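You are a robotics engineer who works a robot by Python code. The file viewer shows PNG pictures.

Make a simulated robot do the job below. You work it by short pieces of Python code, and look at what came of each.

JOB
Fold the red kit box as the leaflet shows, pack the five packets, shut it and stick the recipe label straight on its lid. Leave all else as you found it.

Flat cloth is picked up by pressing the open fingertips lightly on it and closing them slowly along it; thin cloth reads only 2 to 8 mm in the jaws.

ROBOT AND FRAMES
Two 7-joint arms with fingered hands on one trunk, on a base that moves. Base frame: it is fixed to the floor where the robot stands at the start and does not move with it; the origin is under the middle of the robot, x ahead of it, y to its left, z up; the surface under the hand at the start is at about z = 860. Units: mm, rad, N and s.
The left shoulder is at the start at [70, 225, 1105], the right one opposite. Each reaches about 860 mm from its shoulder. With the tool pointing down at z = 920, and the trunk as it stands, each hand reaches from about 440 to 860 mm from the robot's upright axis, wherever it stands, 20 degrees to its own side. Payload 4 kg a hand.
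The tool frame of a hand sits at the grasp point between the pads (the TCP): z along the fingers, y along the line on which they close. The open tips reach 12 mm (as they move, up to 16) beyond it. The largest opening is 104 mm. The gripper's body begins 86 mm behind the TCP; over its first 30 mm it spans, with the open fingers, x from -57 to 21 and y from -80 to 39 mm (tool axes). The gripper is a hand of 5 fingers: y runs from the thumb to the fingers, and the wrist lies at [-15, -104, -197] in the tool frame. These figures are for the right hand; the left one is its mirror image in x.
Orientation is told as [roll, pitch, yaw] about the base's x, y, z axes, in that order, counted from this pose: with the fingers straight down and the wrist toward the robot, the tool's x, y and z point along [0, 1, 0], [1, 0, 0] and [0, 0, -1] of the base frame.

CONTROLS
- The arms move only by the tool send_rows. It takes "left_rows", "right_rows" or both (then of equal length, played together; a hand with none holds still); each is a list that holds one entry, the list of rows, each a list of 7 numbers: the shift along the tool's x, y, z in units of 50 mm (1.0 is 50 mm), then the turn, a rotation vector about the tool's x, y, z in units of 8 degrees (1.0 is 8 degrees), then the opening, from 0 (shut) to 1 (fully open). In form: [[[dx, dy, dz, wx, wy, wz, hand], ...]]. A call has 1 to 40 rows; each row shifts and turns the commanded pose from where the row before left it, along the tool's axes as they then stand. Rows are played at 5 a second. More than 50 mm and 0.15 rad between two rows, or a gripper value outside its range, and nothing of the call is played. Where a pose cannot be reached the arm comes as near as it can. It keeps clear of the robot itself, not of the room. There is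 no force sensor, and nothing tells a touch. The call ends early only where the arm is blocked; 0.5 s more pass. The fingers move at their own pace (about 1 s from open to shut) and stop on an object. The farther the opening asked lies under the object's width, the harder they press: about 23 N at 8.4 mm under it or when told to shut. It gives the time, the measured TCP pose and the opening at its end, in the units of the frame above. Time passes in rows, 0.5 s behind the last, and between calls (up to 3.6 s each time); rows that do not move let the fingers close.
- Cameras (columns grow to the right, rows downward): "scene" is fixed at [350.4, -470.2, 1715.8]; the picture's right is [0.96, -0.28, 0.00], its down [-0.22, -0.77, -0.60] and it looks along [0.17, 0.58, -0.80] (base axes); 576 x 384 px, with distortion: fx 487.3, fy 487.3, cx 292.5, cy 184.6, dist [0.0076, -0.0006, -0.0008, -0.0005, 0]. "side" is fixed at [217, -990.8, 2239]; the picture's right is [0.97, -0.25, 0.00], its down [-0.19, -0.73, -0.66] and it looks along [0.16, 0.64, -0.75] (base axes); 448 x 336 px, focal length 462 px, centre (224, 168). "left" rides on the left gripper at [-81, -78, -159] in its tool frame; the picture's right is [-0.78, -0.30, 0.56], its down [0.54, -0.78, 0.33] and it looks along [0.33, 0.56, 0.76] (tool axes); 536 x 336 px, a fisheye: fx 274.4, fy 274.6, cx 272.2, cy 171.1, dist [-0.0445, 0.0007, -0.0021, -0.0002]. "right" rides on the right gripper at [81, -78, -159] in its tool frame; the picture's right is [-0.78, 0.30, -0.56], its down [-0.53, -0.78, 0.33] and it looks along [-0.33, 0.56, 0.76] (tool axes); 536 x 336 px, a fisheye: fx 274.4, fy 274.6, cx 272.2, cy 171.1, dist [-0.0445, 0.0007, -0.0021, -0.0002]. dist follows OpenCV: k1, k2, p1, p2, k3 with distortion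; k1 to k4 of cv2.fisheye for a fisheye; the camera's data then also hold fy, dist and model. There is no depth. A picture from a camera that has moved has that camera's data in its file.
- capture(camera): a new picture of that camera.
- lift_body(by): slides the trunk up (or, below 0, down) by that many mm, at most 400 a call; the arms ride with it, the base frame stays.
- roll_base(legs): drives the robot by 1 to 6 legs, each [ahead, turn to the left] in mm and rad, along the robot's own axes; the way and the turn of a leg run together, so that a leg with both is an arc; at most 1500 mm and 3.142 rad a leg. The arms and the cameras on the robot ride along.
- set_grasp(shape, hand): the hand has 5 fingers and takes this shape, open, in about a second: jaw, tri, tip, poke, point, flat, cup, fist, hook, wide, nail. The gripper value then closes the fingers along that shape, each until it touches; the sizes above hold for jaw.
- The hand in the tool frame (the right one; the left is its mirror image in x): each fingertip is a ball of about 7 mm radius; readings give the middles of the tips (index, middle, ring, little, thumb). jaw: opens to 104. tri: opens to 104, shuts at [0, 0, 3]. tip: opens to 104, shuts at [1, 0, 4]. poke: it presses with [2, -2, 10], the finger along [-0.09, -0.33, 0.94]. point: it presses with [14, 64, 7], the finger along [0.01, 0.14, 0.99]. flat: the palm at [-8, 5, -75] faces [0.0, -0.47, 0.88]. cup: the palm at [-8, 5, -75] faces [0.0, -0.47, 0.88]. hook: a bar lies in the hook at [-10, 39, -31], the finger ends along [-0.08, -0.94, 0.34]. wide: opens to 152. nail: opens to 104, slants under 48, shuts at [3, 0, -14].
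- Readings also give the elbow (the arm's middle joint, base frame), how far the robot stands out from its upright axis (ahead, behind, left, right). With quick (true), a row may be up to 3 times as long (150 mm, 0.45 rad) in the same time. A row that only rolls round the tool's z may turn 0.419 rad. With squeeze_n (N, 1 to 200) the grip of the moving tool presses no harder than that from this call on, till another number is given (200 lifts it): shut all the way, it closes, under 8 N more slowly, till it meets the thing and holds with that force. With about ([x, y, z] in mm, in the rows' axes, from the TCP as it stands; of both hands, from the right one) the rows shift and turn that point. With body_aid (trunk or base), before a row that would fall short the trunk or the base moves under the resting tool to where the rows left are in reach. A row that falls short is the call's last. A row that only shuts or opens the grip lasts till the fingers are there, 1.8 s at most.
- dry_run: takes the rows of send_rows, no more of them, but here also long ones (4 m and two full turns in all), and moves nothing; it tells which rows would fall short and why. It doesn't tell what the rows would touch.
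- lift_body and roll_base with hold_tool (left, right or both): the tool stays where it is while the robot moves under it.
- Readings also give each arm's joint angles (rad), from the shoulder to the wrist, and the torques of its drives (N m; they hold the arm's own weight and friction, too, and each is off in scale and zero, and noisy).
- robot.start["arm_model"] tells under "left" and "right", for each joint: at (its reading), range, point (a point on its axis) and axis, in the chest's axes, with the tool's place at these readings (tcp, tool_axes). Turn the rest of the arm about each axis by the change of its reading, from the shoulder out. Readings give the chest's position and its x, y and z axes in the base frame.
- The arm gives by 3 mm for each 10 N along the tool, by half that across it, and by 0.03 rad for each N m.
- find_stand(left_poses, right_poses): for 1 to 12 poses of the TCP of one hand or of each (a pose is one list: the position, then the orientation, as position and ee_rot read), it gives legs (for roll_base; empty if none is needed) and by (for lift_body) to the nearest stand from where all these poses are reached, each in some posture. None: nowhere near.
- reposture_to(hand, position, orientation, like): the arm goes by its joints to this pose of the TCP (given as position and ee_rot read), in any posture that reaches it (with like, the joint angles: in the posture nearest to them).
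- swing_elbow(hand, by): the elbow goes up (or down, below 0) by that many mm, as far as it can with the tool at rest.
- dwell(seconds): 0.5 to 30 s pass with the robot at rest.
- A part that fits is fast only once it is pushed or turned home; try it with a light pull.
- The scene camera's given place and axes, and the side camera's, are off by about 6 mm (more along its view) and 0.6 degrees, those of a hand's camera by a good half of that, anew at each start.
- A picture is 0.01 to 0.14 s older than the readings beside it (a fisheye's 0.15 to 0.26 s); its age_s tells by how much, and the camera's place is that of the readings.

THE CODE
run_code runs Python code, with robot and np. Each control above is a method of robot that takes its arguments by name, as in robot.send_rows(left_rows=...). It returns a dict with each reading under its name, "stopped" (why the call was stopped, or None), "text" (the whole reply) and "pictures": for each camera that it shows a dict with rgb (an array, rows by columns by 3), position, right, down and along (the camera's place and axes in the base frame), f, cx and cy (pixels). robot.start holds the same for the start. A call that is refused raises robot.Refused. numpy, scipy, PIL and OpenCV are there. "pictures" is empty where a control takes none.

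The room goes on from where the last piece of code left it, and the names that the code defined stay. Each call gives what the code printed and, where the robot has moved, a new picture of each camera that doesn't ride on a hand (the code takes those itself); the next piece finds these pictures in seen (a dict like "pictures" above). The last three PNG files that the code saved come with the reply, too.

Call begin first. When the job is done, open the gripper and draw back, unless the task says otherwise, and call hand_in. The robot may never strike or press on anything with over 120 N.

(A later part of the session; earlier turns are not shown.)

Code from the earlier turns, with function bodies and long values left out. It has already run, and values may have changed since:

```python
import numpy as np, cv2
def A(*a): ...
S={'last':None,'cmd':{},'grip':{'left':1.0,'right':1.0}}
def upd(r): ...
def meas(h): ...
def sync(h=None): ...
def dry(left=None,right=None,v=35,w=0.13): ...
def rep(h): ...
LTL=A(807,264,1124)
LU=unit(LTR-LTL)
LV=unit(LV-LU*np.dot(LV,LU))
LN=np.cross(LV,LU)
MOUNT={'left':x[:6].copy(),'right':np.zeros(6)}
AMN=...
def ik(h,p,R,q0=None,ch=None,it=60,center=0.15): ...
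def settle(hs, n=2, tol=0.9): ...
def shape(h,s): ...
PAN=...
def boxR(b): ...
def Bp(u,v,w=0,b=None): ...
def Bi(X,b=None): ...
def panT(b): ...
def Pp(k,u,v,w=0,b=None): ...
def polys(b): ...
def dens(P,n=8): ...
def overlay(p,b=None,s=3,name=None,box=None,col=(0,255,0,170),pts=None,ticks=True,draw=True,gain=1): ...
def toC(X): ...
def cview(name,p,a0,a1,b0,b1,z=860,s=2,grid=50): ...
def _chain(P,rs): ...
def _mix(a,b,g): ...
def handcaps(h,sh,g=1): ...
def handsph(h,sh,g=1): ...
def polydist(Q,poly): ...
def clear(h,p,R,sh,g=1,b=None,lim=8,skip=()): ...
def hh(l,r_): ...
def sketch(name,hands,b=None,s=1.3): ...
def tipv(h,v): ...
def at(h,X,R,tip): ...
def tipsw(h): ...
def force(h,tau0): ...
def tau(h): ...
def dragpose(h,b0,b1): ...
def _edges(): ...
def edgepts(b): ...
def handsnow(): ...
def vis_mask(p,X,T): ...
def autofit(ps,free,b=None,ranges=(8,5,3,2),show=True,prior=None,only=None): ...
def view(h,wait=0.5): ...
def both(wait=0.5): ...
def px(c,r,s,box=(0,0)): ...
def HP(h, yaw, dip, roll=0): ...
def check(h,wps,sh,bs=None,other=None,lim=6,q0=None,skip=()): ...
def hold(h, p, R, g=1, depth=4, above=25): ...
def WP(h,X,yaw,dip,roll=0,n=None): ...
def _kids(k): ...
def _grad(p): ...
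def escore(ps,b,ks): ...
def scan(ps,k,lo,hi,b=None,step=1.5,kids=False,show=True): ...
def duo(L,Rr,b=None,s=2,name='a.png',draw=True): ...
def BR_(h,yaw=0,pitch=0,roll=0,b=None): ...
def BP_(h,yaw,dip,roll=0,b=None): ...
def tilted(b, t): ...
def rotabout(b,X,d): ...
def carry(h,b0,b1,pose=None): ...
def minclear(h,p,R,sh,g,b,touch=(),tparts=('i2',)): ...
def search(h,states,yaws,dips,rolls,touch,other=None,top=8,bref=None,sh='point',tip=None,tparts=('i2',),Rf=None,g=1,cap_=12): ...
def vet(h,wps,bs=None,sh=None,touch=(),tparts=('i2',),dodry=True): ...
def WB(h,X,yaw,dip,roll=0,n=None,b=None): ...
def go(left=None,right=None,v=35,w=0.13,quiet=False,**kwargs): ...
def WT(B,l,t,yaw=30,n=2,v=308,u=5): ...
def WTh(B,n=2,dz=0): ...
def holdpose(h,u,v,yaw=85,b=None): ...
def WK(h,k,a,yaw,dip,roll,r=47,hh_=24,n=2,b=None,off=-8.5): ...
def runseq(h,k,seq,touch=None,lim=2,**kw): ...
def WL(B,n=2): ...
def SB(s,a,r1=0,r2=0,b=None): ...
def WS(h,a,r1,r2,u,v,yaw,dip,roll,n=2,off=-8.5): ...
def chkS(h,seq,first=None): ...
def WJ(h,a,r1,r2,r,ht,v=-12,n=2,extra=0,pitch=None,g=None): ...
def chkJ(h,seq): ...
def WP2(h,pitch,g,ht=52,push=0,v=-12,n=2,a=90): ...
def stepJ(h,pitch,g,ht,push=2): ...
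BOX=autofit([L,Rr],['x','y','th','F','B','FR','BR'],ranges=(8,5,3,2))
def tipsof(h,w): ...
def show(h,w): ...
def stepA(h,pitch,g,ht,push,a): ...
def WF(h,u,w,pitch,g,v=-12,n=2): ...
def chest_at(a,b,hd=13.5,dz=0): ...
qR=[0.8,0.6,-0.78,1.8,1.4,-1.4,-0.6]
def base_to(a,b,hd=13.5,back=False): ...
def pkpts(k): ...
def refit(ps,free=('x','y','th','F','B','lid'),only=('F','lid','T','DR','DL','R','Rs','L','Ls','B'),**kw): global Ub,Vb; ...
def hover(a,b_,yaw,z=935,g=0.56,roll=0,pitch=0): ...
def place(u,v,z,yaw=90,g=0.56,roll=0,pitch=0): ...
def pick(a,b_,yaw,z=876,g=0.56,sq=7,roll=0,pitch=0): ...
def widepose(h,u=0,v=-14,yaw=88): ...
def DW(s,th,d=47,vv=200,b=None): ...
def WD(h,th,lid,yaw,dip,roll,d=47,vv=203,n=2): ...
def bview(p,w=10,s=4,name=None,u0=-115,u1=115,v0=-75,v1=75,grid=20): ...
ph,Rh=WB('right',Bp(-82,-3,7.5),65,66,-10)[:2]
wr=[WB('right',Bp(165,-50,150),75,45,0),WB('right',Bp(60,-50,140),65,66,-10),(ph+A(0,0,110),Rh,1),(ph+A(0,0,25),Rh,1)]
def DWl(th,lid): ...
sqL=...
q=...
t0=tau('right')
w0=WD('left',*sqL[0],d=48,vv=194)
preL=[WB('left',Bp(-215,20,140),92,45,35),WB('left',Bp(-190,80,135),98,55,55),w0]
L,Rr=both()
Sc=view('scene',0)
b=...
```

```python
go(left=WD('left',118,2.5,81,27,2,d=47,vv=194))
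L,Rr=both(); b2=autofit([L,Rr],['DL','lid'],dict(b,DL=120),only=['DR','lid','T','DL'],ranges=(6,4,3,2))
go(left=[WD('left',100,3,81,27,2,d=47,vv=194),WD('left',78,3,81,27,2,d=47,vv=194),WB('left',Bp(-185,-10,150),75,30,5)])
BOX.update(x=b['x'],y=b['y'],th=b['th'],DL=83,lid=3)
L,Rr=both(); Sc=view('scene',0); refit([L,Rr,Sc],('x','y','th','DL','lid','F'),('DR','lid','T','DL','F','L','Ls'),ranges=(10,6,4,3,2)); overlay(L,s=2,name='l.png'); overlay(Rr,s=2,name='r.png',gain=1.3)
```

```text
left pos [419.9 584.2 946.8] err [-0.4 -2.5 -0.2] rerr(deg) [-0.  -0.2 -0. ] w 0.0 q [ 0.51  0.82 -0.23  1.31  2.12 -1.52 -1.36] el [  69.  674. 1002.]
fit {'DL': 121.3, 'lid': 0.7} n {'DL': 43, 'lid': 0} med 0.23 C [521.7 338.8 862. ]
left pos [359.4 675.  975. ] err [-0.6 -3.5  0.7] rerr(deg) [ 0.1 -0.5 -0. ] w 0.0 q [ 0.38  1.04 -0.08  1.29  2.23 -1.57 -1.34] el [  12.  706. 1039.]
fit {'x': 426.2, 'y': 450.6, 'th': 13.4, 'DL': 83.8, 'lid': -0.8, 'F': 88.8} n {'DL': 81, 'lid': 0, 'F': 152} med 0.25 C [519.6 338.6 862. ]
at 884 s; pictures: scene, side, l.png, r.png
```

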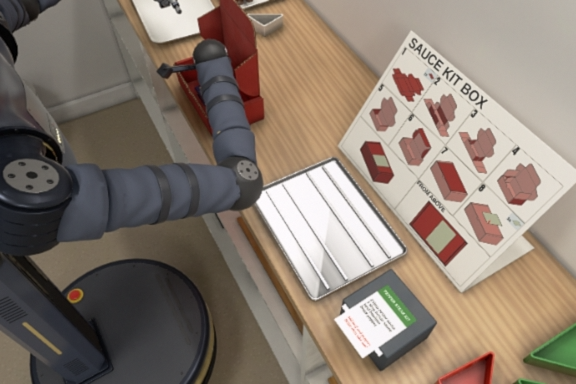

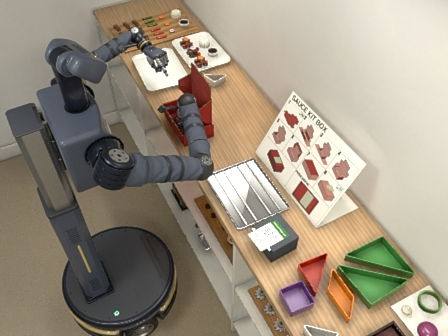

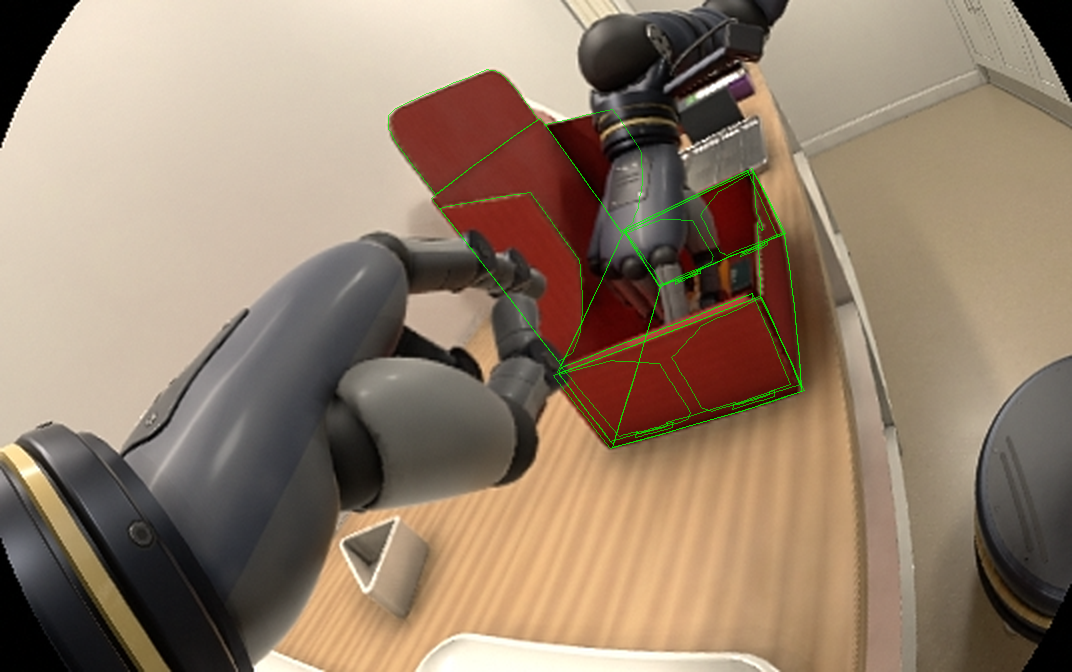

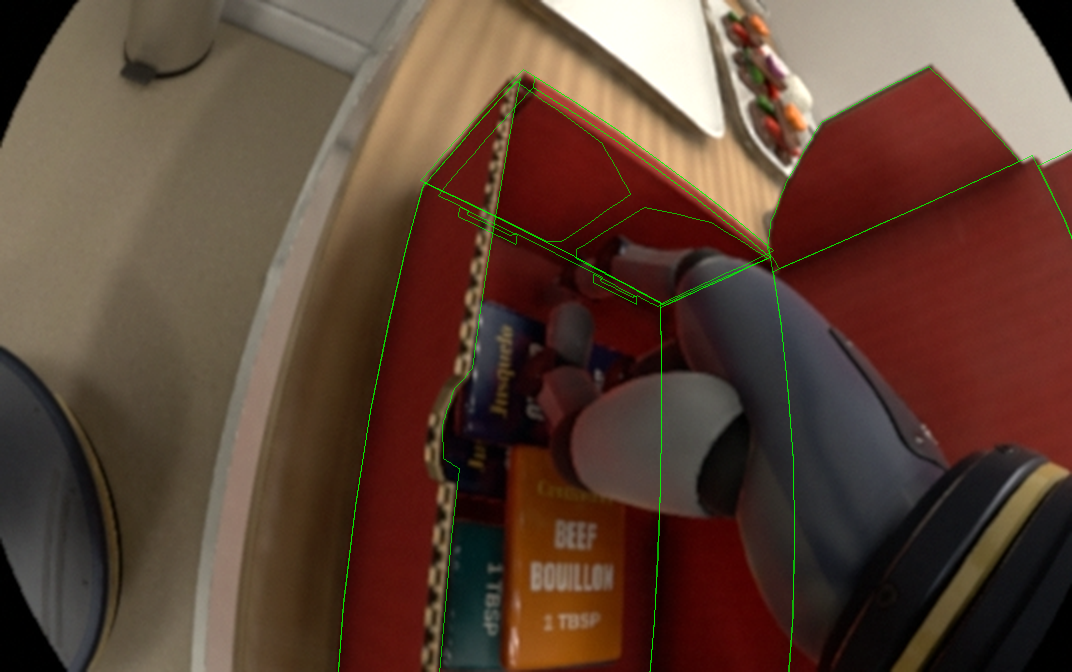

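```python
BOX.update(F=87.5,x=426.8,lid=-0.5); Ub=boxR(BOX)[:,0]; Vb=boxR(BOX)[:,1]
def WT(h,u,pitch,th,lid,r=14,g=0,n=2,dz=0):
    b=dict(BOX,lid=lid,T=th); R=BR_(h,0,pitch); X=Pp('T',u,265.5+r,0,b)+A(0,0,dz)
    return (X-R@A(0,0,3.5),R,g,n),b
UT=45
q=[0.3,0.6,-0.5,2.0,0.5,-0.5,0]
for pit in (0,20,40,60,80,100):
    w,b=WT('left',UT,pit,max(0,pit-16),2)
    best=[]
    for q0 in ([0.3,0.6,-0.5,2.0,0.5,-0.5,0],S['last']['left_joint angles'],[0.5,0.3,-0.3,2.0,0,0,0],[0.8,1.5,-1.2,2.0,-0.2,-0.5,1.5]):
        qq,ep,er,mg,pts=ik('left',w[0],w[1],q0); best.append((round(ep),round(mg,2),qq.round(2).tolist()))
    print(pit,{k:v for k,v in clear('left',w[0],w[1],'jaw',0,b,12).items()},max(best,key=lambda a:a[1]))
print(AMN['left']['rng'].T)
Q0=S['last']['right_joint angles']
w,b=WT('left',UT,100,84,2)
sts=[(dict(BOX,lid=l,T=t),Bp(70,75.5,48)) for l,t in ((-2,0),(60,100))]
search('right',sts,range(80,131,10),(15,30,45,60),(0,20,40,60),('B',),other=(w[0],w[1],'jaw',0),top=8)
```

```text
0 {'lid': (7.2, 'm2'), 'T': (-0.8, 'm2')} (0, np.float64(0.53), [1.72, 0.68, -1.49, 1.93, 1.13, -1.48, 1.23])
20 {'lid': (6.8, 't2'), 'T': (-3.6, 'i1')} (0, np.float64(0.32), [1.28, 0.68, -1.12, 2.19, 0.55, -1.64, 1.21])
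40 {'lid': (6.8, 't2'), 'T': (-3.6, 'i1')} (0, np.float64(0.16), [0.45, 0.17, -0.48, 2.35, -0.24, -1.46, 0.45])
60 {'lid': (6.8, 't2'), 'T': (-3.6, 'i1')} (0, np.float64(0.17), [0.14, 0.18, -0.47, 2.35, -0.59, -0.89, 0.59])
80 {'lid': (6.7, 't2'), 'T': (-3.6, 'i1')} (0, np.float64(0.33), [0.16, 0.44, -0.7, 2.18, 1.77, 0.79, -1.68])
100 {'F': (4.6, 'flange'), 'lid': (5.3, 't2'), 'T': (-3.6, 'i1')} (0, np.float64(0.61), [0.49, 0.62, -1.16, 1.9, -1.77, -1.27, 1.96])
[[-1.152 -0.401 -2.566  0.035 -2.862 -2.007 -3.002]
 [ 2.967  2.566  2.566  2.513  2.862  2.007  3.002]]
yaw 120 dip 45 roll 20 clear 6.7 lid:i1 ikm 0.33 [ 1.22 -0.03 -0.97  0.37  1.85 -1.57 -1.43] elz 1089
yaw 130 dip 60 roll 40 clear 6.3 lid:i1 ikm 0.43 [ 1.28  0.03 -1.15  0.63  1.75 -1.52 -0.99] elz 1104
yaw 130 dip 45 roll 60 clear 5.0 R:t2 ikm 0.46 [ 1.18  0.06 -1.03  0.58  1.83 -1.55 -0.73] elz 1077
yaw 120 dip 60 roll 20 clear 4.7 lid:i1 ikm 0.47 [ 1.25  0.06 -1.14  0.71  1.75 -1.47 -1.17] elz 1097
yaw 110 dip 45 roll 0 clear 4.5 lid:i1 ikm 0.48 [ 1.15  0.08 -0.97  0.63  1.86 -1.45 -1.54] elz 1066
yaw 110 dip 30 roll 20 clear 3.4 R:t2 ikm 0.5 [ 1.01  0.09 -0.81  0.6   1.95 -1.45 -1.34] elz 1027
yaw 120 dip 60 roll 0 clear 3.3 lid:i1 ikm 0.3 [ 1.33 -0.1  -1.12  0.38  1.75 -1.57 -1.65] elz 1121
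yaw 120 dip 45 roll 40 clear 3.2 R:t2 ikm 0.53 [ 1.12  0.13 -1.    0.72  1.84 -1.45 -0.92] elz 1059
at 884 s; pictures: none, as the robot has not moved
```

```python
wb=WB('right',Bp(70,75.5,48),125,45,25)
print(minclear('right',wb[0],wb[1],'point',1,BOX,('B',)))
def WC(h,u,lid,th,rt=38,g=0.37,pit=None,n=2,B=None):
    b=dict(BOX,lid=lid,T=th); 
    if B is not None: b['B']=B
    T=Pp('T',u,265.5+rt,-8,b); pit=lid-27 if pit is None else pit; R=BR_(h,0,pit)
    return (T-R@A(0,-8-52*g,3),R,g,n),b
for a,b_,hd,dz in [(38,167,15,0),(38,167,38,0),(38,167,38,60),(38,167,50,0),(38,167,38,-120),(50,40,45,0)]:
    ch=chest_at(a,b_,hd,dz); q=[1.4,0.8,-1.2,1.8,1.2,-1.4,0.8]; out=[]
    for pit in range(0,91,10):
        w,b=WT('left',UT,pit,max(0,pit-16),2); q,ep,er,mg,pts=ik('left',w[0],w[1],q,ch,it=25); out.append((pit,round(mg,2),q[3:].round(1).tolist()))
    q2,ep,er,mg,pts=ik('right',wb[0],wb[1],qR,ch); print((a,b_,hd,dz),'blocker',round(ep),round(mg,2),q2.round(1),toC(pts[3]).round()); print('  ',out[::3])
    out=[]
    for lid in (0,30,60,90):
        w,b=WC('left',UT,lid,104); q,ep,er,mg,pts=ik('left',w[0],w[1],[1.4,0.8,-1.2,1.8,1.2,-1.4,0.8] if lid==0 else q,ch,it=40); out.append((lid,round(ep),round(mg,2),q[3:].round(1).tolist()))
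    print('  ',out)
```

```text
(7.3949661287627215, 'lid:i1')
(38, 167, 15, 0) blocker 9 0.02 [ 1.3 -0.2 -0.8  0.1  1.7 -1.7 -1.5] [ 423.   25. 1122.]
   [(0, np.float64(0.47), [1.9, 1.1, -1.5, 1.2]), (30, np.float64(0.23), [2.3, 0.4, -1.5, 1.5]), (60, np.float64(0.17), [2.3, -0.6, -1.5, 1.5]), (90, np.float64(0.46), [2.1, -1.5, -1.2, 1.8])]
   [(0, 0, np.float64(0.44), [1.5, 1.6, -1.6, 1.0]), (30, 0, np.float64(0.28), [2.2, 1.0, -1.5, 1.5]), (60, 13, np.float64(0.02), [2.5, -0.2, -1.7, 1.5]), (90, 0, np.float64(0.31), [2.2, -1.3, -1.4, 1.7])]
(38, 167, 38, 0) blocker 0 0.51 [ 0.9  0.7 -0.7  1.1  1.9 -1.5 -1.1] [ 466.  -91. 1030.]
   [(0, np.float64(0.52), [1.5, 1.1, -1.4, 1.0]), (30, np.float64(0.57), [1.9, 0.4, -1.3, 1.4]), (60, np.float64(0.48), [2.0, -0.5, -1.2, 1.4]), (90, np.float64(0.66), [1.7, -1.5, -1.0, 1.9])]
   [(0, 0, np.float64(0.31), [1.0, 1.5, -1.5, 0.7]), (30, 0, np.float64(0.63), [1.9, 1.0, -1.3, 1.3]), (60, 0, np.float64(0.26), [2.3, -0.0, -1.5, 1.5]), (90, 0, np.float64(0.51), [2.0, -1.2, -1.1, 1.7])]
(38, 167, 38, 60) blocker 0 0.52 [ 0.8  0.6 -0.7  1.   1.8 -1.5 -1.2] [ 457.  -74. 1069.]
   [(0, np.float64(0.53), [1.6, 1.0, -1.4, 1.0]), (30, np.float64(0.59), [1.9, 0.2, -1.3, 1.3]), (60, np.float64(0.57), [1.9, -0.7, -1.1, 1.4]), (90, np.float64(0.64), [1.6, -1.7, -1.1, 2.1])]
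   [(0, 0, np.float64(0.32), [1.0, 1.4, -1.5, 0.7]), (30, 0, np.float64(0.63), [1.9, 0.8, -1.3, 1.3]), (60, 0, np.float64(0.35), [2.2, -0.2, -1.4, 1.4]), (90, 0, np.float64(0.7), [1.8, -1.4, -1.1, 1.8])]
(38, 167, 50, 0) blocker 0 0.56 [ 0.6  0.9 -0.5  1.3  1.9 -1.4 -1. ] [ 477. -107. 1028.]
   [(0, np.float64(0.24), [1.3, 1.1, -1.3, 0.9]), (30, np.float64(0.43), [1.8, 0.4, -1.2, 1.3]), (60, np.float64(0.49), [1.9, -0.5, -1.1, 1.4]), (90, np.float64(0.45), [1.6, -1.6, -0.9, 2.0])]
   [(0, 15, np.float64(0.02), [0.7, 1.8, -1.4, 0.5]), (30, 0, np.float64(0.4), [1.7, 1.1, -1.1, 1.2]), (60, 0, np.float64(0.4), [2.1, 0.0, -1.3, 1.5]), (90, 0, np.float64(0.63), [1.9, -1.2, -1.0, 1.7])]
(38, 167, 38, -120) blocker 0 0.45 [ 1.1  0.7 -0.8  1.2  2.  -1.6 -0.9] [ 487. -105.  962.]
   [(0, np.float64(0.47), [1.4, 1.3, -1.5, 0.9]), (30, np.float64(0.65), [1.9, 0.8, -1.3, 1.3]), (60, np.float64(0.42), [2.1, -0.1, -1.3, 1.5]), (90, np.float64(0.56), [2.0, -1.1, -1.1, 1.6])]
   [(0, 0, np.float64(0.22), [0.8, 1.7, -1.7, 0.6]), (30, 0, np.float64(0.65), [1.8, 1.3, -1.3, 1.2]), (60, 0, np.float64(0.19), [2.3, 0.4, -1.5, 1.7]), (90, 0, np.float64(0.23), [2.3, -0.8, -1.4, 1.5])]
(50, 40, 45, 0) blocker 0 0.62 [ 0.9  0.6 -0.7  1.1  1.8 -1.4 -0.9] [ 502. -135. 1017.]
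   [(0, np.float64(0.64), [1.5, 1.1, -1.3, 0.7]), (30, np.float64(0.6), [1.9, 0.5, -1.1, 1.1]), (60, np.float64(0.5), [2.0, -0.4, -0.8, 1.3]), (90, np.float64(0.73), [1.7, -1.8, -0.7, 2.3])]
   [(0, 0, np.float64(0.38), [0.9, 1.5, -1.5, 0.4]), (30, 0, np.float64(0.66), [1.9, 1.0, -1.2, 1.0]), (60, 0, np.float64(0.27), [2.2, 0.0, -1.1, 1.3]), (90, 0, np.float64(0.52), [2.0, -1.3, -0.7, 1.9])]
at 884 s; pictures: none, as the robot has not moved
```

```python
wr=[(ph+A(0,0,15),Rh,1,4),(ph+A(0,0,110),Rh,1),WB('right',Bp(60,-60,150),65,66,-10),WB('right',Bp(290,-20,150),70,45,0)]
print(vet('right',wr[1:])); go(right=wr)
shape('left','jaw')
r=upd(robot.roll_base(legs=[[0,float(np.radians(38)-S['last']['robot x, y, heading'][2])]])); sync(); print(r['stopped'],r['robot x, y, heading'])
upd(robot.lift_body(by=40)); sync(); rep('left'); rep('right'); print(toC(S['cmd']['left'][0]),toC(S['cmd']['right'][0]))
```

```text
vet right min (0.1, 'base:i2', 0) of 36 hands 90.8
0.1
right pos [486.4 101.  991.1] err [ 4.7 -1.2  1.1] rerr(deg) [ 0.1 -0.2 -0.1] w 95.8 q [ 0.66  1.23 -0.68  2.06  1.91 -0.87 -0.69] el [ 283. -300. 1104.]
None [-5.1, 171.5, 0.663]
left pos [ 136.7  778.4 1014.2] err [0. 0. 0.] rerr(deg) [0. 0. 0.] w 95.6 q [ 0.38  1.03 -0.08  1.29  2.23 -1.58 -1.33] el [-197.  670. 1078.]
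right pos [ 474.8  297.6 1029.8] err [0. 0. 0.] rerr(deg) [0. 0. 0.] w 95.8 q [ 0.67  1.24 -0.68  2.06  1.91 -0.88 -0.69] el [ 446. -153. 1142.]
[ 314.637  724.981 1014.2  ] [ 531.155  178.537 1029.8  ]
at 893 s; pictures: scene, side
```

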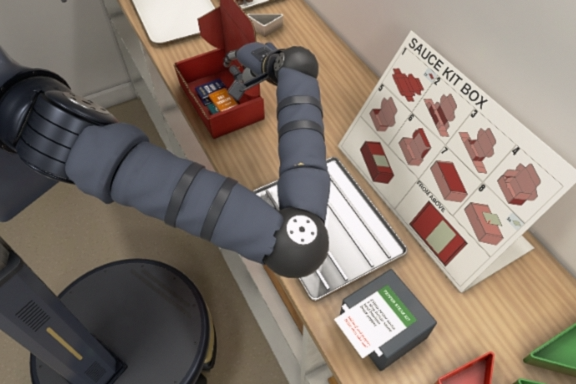

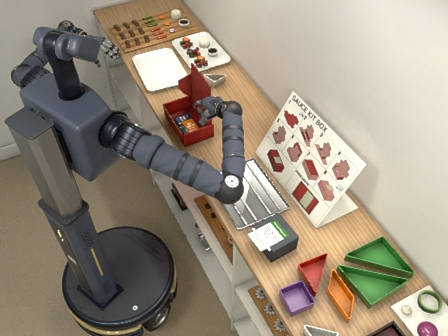

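```python
print(clear('right',*meas('right'),'point',1,BOX,30),Bi(tipsw('right'))[0].round(1))
Rr=view('right'); overlay(Rr,s=2,name='c.png',gain=1.3)
p,R=S['cmd']['right']; go(right=(p+Ub*70-Vb*10,R,1))
pL=Bp(-150,-110,190); RL=BR_('left',35,10); q,ep,er,mg,pts=ik('left',pL,RL,[1.2,0.8,-1.0,1.7,1.2,-1.4,0.6]); print(q,ep,mg)
wl=[(pL,RL,0.5)]
if vet('left',wl)>20: go(left=wl)
L,Rr=both(); Sc=view('scene',0); refit([L,Rr,Sc],('x','y','th','DL','DR','lid','F'),('DR','lid','T','DL','F','L','Ls','R','Rs')); overlay(L,s=2,name='l.png'); overlay(Rr,s=2,name='r.png',gain=1.3)
```

```text
{'DR': (17.7, 'i2')} [101.2  -5.8 188.7]
right pos [ 483.3  228.7 1031.4] err [2.  1.5 1.6] rerr(deg) [ 0.2 -0.2  0. ] w 95.8 q [ 0.45  1.53 -0.58  2.08  2.28 -0.78 -1.04] el [ 411. -204. 1214.]
[ 1.036  1.025 -0.931  2.119  1.469 -1.033 -0.059] 1.1368683772161603e-13 0.3941430283347338
vet left min (87.3, 'DL:r2', 17) of 18 hands 290.0
left pos [ 285.9  570.7 1053. ] err [ 0.8 -0.3  1. ] rerr(deg) [-0.1 -0.1 -0. ] w 51.8 q [ 0.78  0.87 -0.59  2.12  1.37 -1.25 -0.1 ] el [-110.  691. 1082.]
fit {'x': 426.1, 'y': 447.8, 'th': 13.3, 'DL': 83.6, 'DR': 84.3, 'lid': 0.3, 'F': 88.2} n {'DL': 81, 'DR': 54, 'lid': 0, 'F': 168} med 0.2 C [518.9 336.  862. ]
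at 902 s; pictures: scene, side, c.png, l.png, r.png
```

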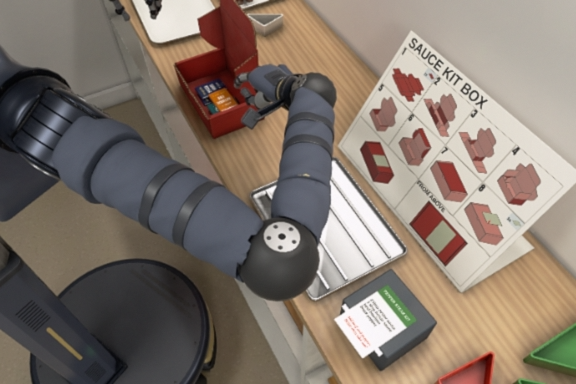

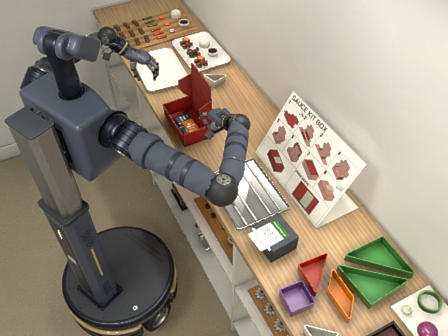

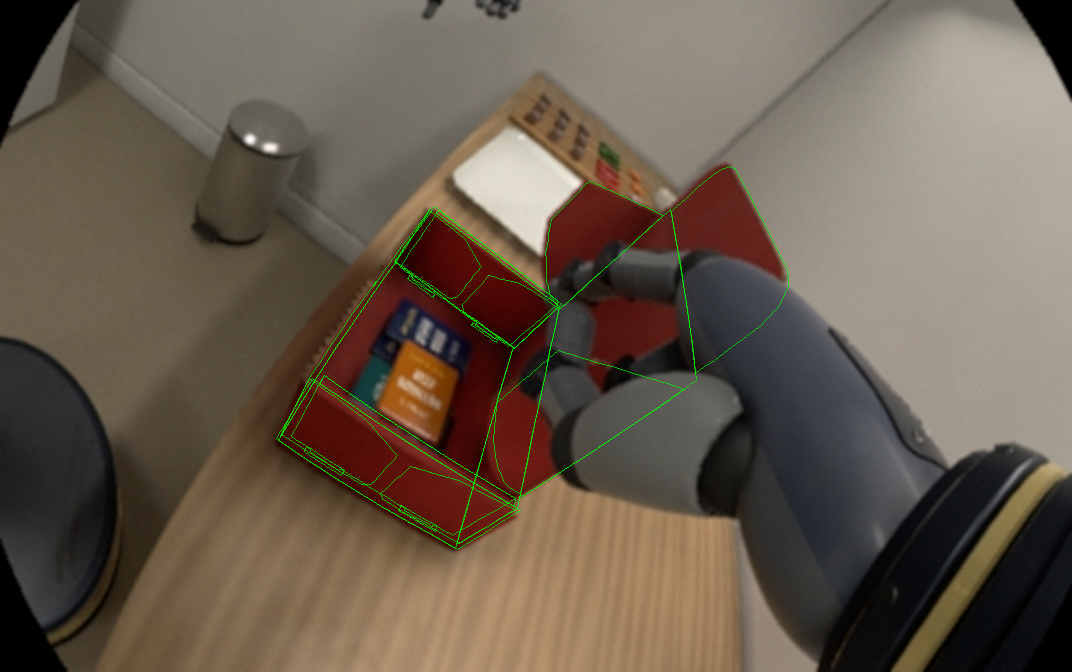

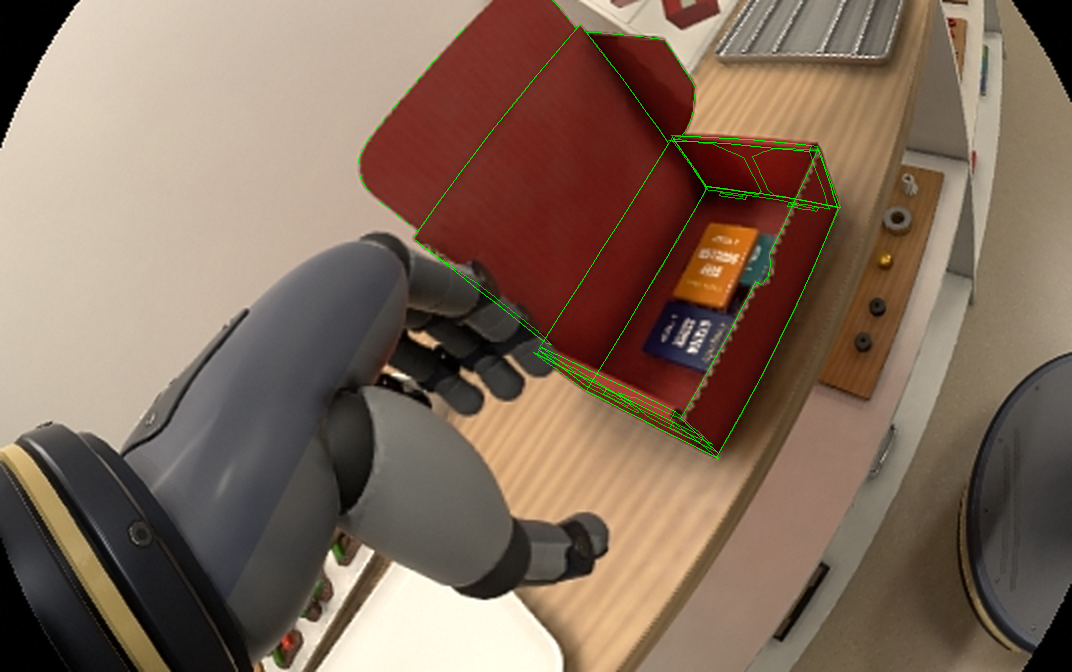

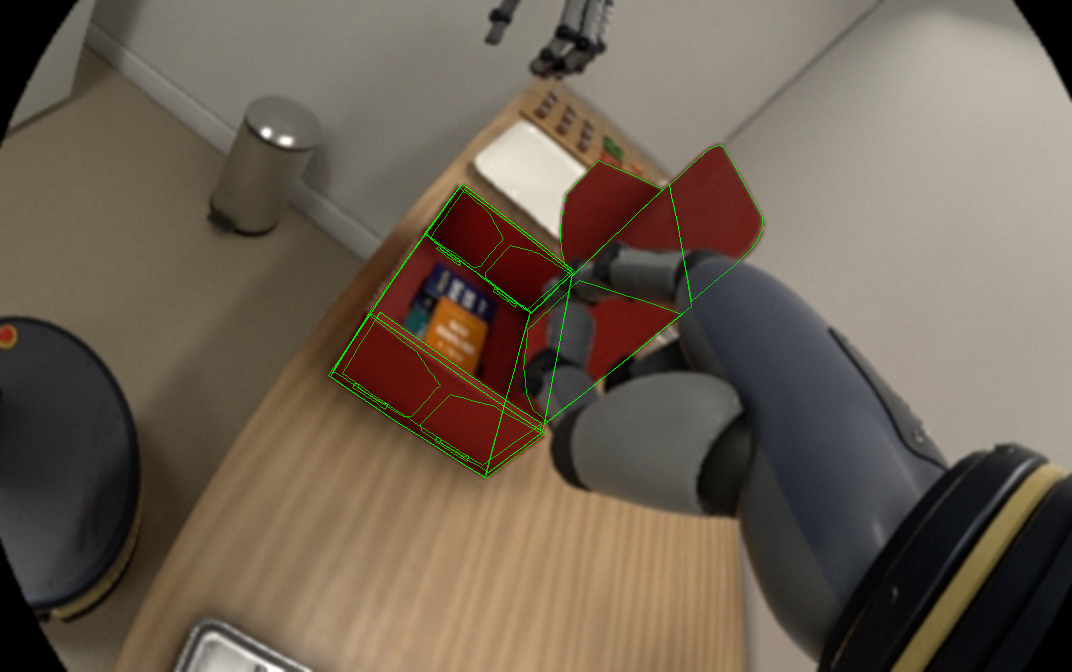

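```python
UT=40
wb=WB('right',Bp(55,76.5,48),128,42,25); print(minclear('right',wb[0],wb[1],'point',1,BOX,('B',)))
pb=[WB('right',Bp(190,70,150),100,45,15),WB('right',Bp(130,115,90),120,42,25),(wb[0]+Vb*20,wb[1],1)]
c1=vet('right',pb+[wb])
w0,_=WT('left',UT,0,0,0.3,r=14,g=0.3)
pl=[(Bp(-60,-40,300),BR_('left',15,0),0.3),(w0[0]+A(0,0,85),w0[1],0.3)]
c2=vet('left',pl+[w0])
if c1>-1 and c2>3:
    go(right=pb); settle('right'); go(right=(wb[0],wb[1],1,3)); settle('right'); print(Bi(tipsw('right'))[0].round(1))
    go(left=pl); settle('left'); go(left=w0); settle('left'); print(Bi(tipsw('left')).round(1).tolist())
    L,Rr=both(); overlay(L,s=2,name='l.png'); overlay(Rr,s=2,name='r.png',gain=1.3)
```

```text
(-1.829151022199774, 'leaflet:wrist')
vet right min (-19.8, 'leaflet:wrist', 17) of 21 hands 269.4
vet left min (13.2, 'T:i1', 22) of 23 hands 125.3
at 902 s; pictures: scene, side
```

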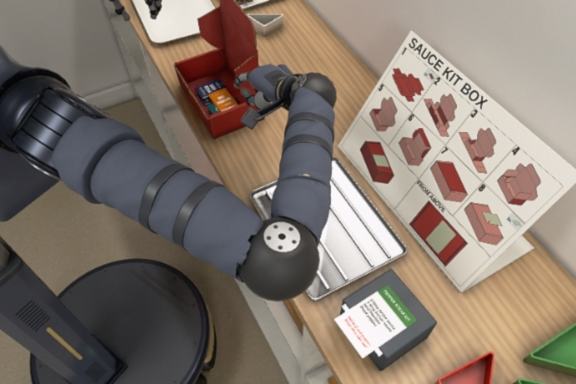

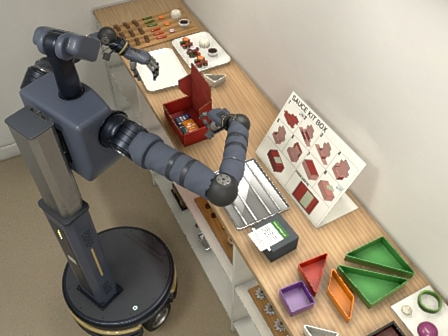

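```python
def leafd(X,r):
    X=np.atleast_2d(X); Q=np.stack([(X-LTL)@LU,(X-LTL)@LV,(X-LTL)@LN],1); return float((polydist(Q,[(-3,-3),(423,-3),(423,300),(-3,300)])-r).min())
def armleaf(h,p,R,q0=None):
    q,ep,er,mg,pts=ik(h,p,R,q0,it=30); wr_=p+R@tipv(h,(-15,-104,-197)); return leafd(np.linspace(pts[3],wr_,12),48),ep,mg
res=[]
for yaw in (105,110,115,120,125):
  for dip in (35,45,55,65):
    for roll in (10,25,40,55,70):
        w=WB('right',Bp(50,76.5,48),yaw,dip,roll); c=clear('right',w[0],w[1],'point',1,BOX,50)
        P,r,N=handsph('right','point',1); Xb=Bi(w[0]+P@w[1].T); m=(N!='i2')&(Xb[:,0]<118)&(Xb[:,2]<270)
        cb=(Xb[m,1]-r[m]-69).min(); lf=leafd(w[0]+P@w[1].T,r)
        if cb>1.5 and lf>28: res.append((round(cb,1),round(lf),yaw,dip,roll,np.round(armleaf('right',w[0],w[1],qR),2).tolist()))
for a in sorted(res,reverse=True)[:12]: print(a)
```

```text
(np.float64(5.0), 35, 125, 45, 40, [32.91, 0.0, 0.58])
(np.float64(4.7), 34, 120, 45, 25, [32.08, 0.0, 0.6])
(np.float64(4.0), 60, 125, 55, 25, [58.24, 0.0, 0.56])
(np.float64(3.7), 68, 120, 55, 25, [66.47, 0.0, 0.62])
(np.float64(3.4), 36, 115, 45, 10, [34.06, 0.0, 0.62])
(np.float64(3.1), 56, 125, 55, 10, [54.47, 0.0, 0.51])
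(np.float64(2.9), 50, 110, 45, 10, [47.96, 0.0, 0.7])
(np.float64(2.8), 100, 125, 65, 25, [98.38, 0.0, 0.57])
(np.float64(2.8), 61, 120, 55, 10, [59.19, 0.0, 0.57])
(np.float64(2.5), 69, 115, 55, 10, [67.17, 0.0, 0.64])
(np.float64(2.1), 80, 110, 55, 10, [77.67, 0.0, 0.7])
(np.float64(1.9), 71, 125, 55, 40, [68.65, 0.0, 0.61])
at 902 s; pictures: none, as the robot has not moved
```

```python
wb=WB('right',Bp(50,76.5,48),122,50,28)
pb=[WB('right',Bp(185,60,160),95,52,15),WB('right',Bp(120,105,110),112,55,25),WB('right',Bp(55,92,55),120,52,28)]
c1=vet('right',pb+[wb]); print([round(armleaf('right',w[0],w[1],qR)[0]) for w in pb+[wb]])
if c1>-1:
    go(right=pb); settle('right'); go(right=(wb[0],wb[1],1,3)); settle('right'); print(Bi(tipsw('right'))[0].round(1))
    go(left=pl); settle('left'); go(left=w0); settle('left'); print(Bi(tipsw('left')).round(1).tolist())
    L,Rr=both(); overlay(L,s=2,name='l.png'); overlay(Rr,s=2,name='r.png',gain=1.3)
```

```text
vet right min (1.6, 'B:i2', 19) of 20 hands 265.3
[186, 88, 47, 47]
right pos [559.8 362.2 906.8] err [-0.6  2.3  4.1] rerr(deg) [ 0.2 -0.   0.2] w 95.8 q [ 0.89  0.68 -0.83  1.2   1.81 -1.35 -0.92] el [ 478.   16. 1074.]
right pos [546.2 362.3 892.9] err [ 0.5 -0.4 -0.6] rerr(deg) [ 0.2 -0.3  0.1] w 95.8 q [ 0.85  0.68 -0.83  1.2   1.83 -1.35 -0.97] el [ 473.   13. 1065.]
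[51.6 76.7 46.4]
left pos [ 495.5  423.2 1165.8] err [-4.3 -1.   2.8] rerr(deg) [-0.2 -0.2  0. ] w 30.7 q [ 1.52  0.04 -1.11  1.51  0.95 -1.63  0.87] el [ 177.  594. 1225.]
left pos [ 500.   421.7 1075.5] err [ 0.2 -2.5 -2.5] rerr(deg) [-0.2 -0.2 -0.1] w 30.7 q [ 1.36  0.07 -1.2   1.56  0.82 -1.52  0.9 ] el [ 166.  597. 1172.]
[[45.5, 89.2, 213.2], [28.3, 90.2, 213.0], [12.1, 89.2, 217.2], [-3.7, 91.9, 230.7], [39.8, 43.6, 214.8]]
at 913 s; pictures: scene, side, l.png, r.png
```

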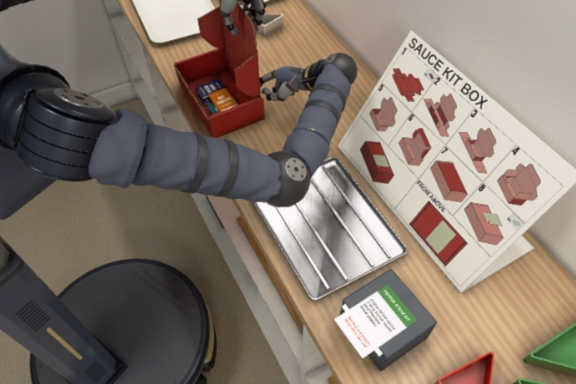

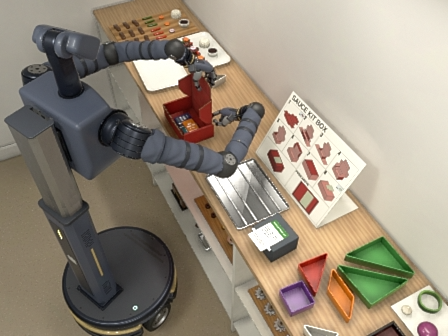

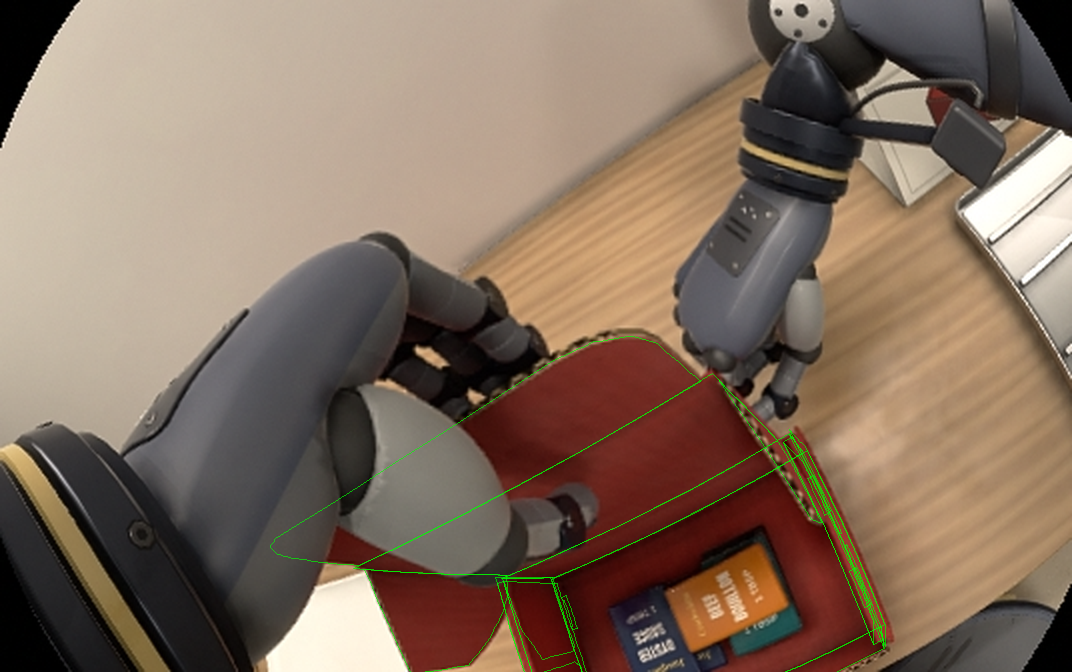

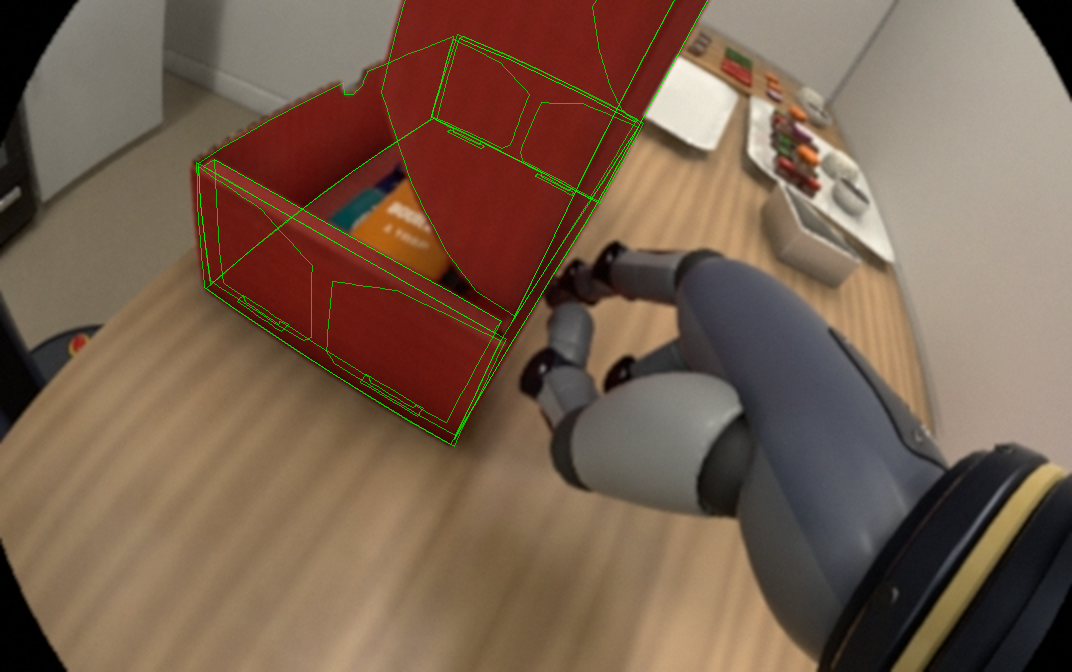

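```python
go(left=(w0[0],w0[1],0,1),squeeze_n=200); upd(robot.dwell(seconds=0.5)); print(Bi(tipsw('left')).round(1).tolist())
ws=[WT('left',UT,p_,th,l,r=14)[0] for p_,th,l in [(10,2,1),(20,7,1.5),(30,14,2),(40,22,2),(50,31,2)]]
dry(left=ws); go(left=ws); print(S['last']['left_gripper_width'],Bi(tipsw('left')).round(1).tolist())
L,Rr=both(); Sc=view('scene',0)
b=dict(BOX,T=31,lid=2); b=scan([L,Rr,Sc],'lid',-10,15,b,kids=True); b=scan([L,Rr,Sc],'T',0,60,b); b=autofit([L,Rr,Sc],['x','y','th','lid','T'],b); overlay(L,b,s=2,name='l.png'); overlay(Sc,b,s=4,name='c.png',box=(140,0,340,160))
```

```text
left pos [ 499.8  425.2 1078.8] err [0.  1.  0.8] rerr(deg) [-0.1 -0.2 -0.2] w 0.2 q [ 1.36  0.08 -1.2   1.56  0.82 -1.52  0.89] el [ 164.  599. 1176.]
[[44.6, 71.9, 212.3], [28.9, 70.1, 213.8], [10.7, 69.0, 216.8], [-3.5, 69.2, 229.8], [40.1, 58.9, 215.1]]
DRY: every row is in reach
left fingertips at the last pose, as now bent (base frame): [[496.0, 417.0, 1076.0], [491.0, 433.0, 1076.0], [483.0, 449.0, 1076.0], [470.0, 461.0, 1084.0], [485.0, 420.0, 1067.0]]
left pos [ 486.9  420.8 1076.8] err [ 0.9 -0.1  2.4] rerr(deg) [ 0.1  0.4 -0.3] w 0.2 q [ 1.07  0.3  -1.46  2.01 -0.34 -1.23  1.38] el [  85.  633. 1085.]
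0.2 [[47.0, 59.1, 215.9], [29.9, 57.5, 215.1], [12.1, 54.5, 216.9], [-1.9, 47.4, 225.8], [41.4, 49.2, 207.8]]
scan lid [(-2.5, 21.4), (9.5, 5.1), (14.0, 3.7)]
scan T [(37.5, 9.5), (27.0, 6.5), (3.0, 4.4)]
fit {'x': 429.1, 'y': 442.7, 'th': 17.7, 'lid': 1.5, 'T': 34.2} n {'lid': 0, 'T': 20} med 0.38 C [520.6 330.3 862. ]
at 918 s; pictures: scene, side, l.png, c.png
```

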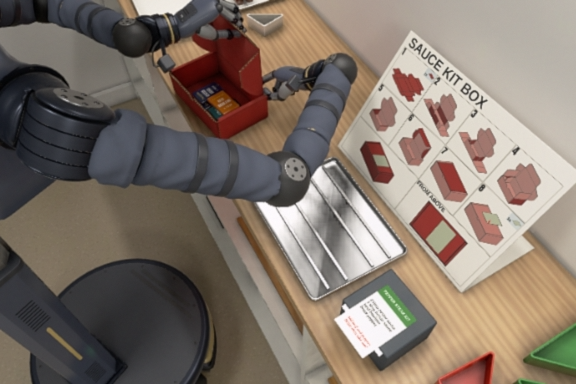

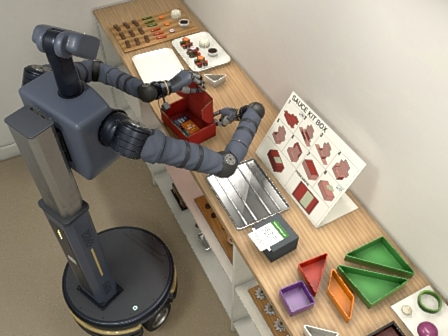

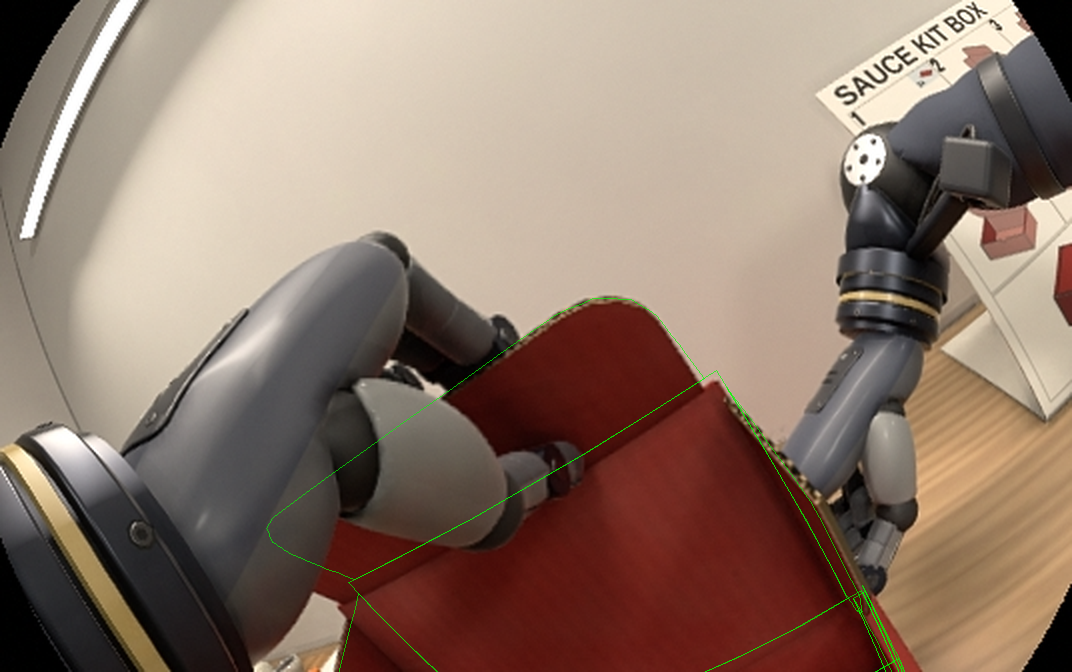

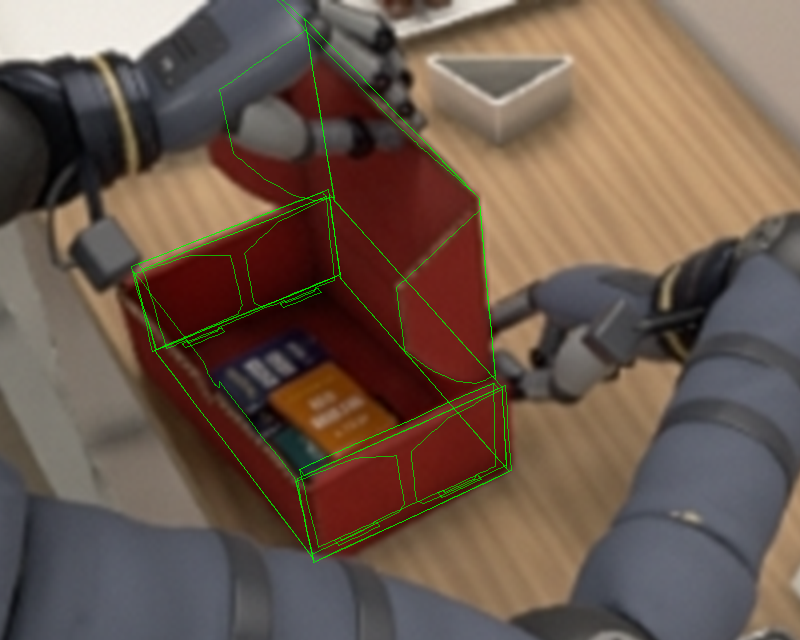

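```python
Sd=view('side',0) if 'side' in MOUNT else None
best=None
for th in (18,21,24):
    b0=rotabout(dict(BOX,T=32,lid=1),Bp(45,67,0),th-BOX['th'])
    b=autofit([L,Rr,Sc],['x','y','th','lid','T'],b0,ranges=(10,6,4,3,2)); s=escore([L,Rr,Sc],b,list(PAN)); print(s)
    if best is None or s>best[0]: best=(s,b)
b=autofit([L,Rr,Sc],['x','y','z','th','rx','ry','lid','T','B'],best[1],ranges=(5,3,2),prior={'B':3})
overlay(L,b,s=2,name='l.png'); overlay(Rr,b,s=2,name='r.png',gain=1.3); overlay(Sc,b,s=4,name='c.png',box=(140,0,340,160))
```

```text
fit {'x': 423.1, 'y': 436.8, 'th': 22.3, 'lid': 1.5, 'T': 33.8} n {'lid': 0, 'T': 23} med 0.26 C [513.4 325.9 862. ]
71.69530240818418
fit {'x': 423.2, 'y': 436.6, 'th': 22.3, 'lid': 1.5, 'T': 33.8} n {'lid': 0, 'T': 23} med 0.27 C [513.4 325.7 862. ]
72.08604192209326
fit {'x': 423.2, 'y': 436.4, 'th': 22.3, 'lid': 1.5, 'T': 33.8} n {'lid': 0, 'T': 23} med 0.27 C [513.4 325.6 862. ]
72.36302660450345
fit {'x': 424.1, 'y': 435.4, 'z': 863.3, 'th': 22.3, 'rx': -0.3, 'ry': -0.5, 'lid': 1.3, 'T': 35.7, 'B': 90.6} n {'lid': 0, 'T': 33, 'B': 15} med 0.27 C [514.  324.4 863.3]
at 918 s; pictures: l.png, r.png, c.png
```

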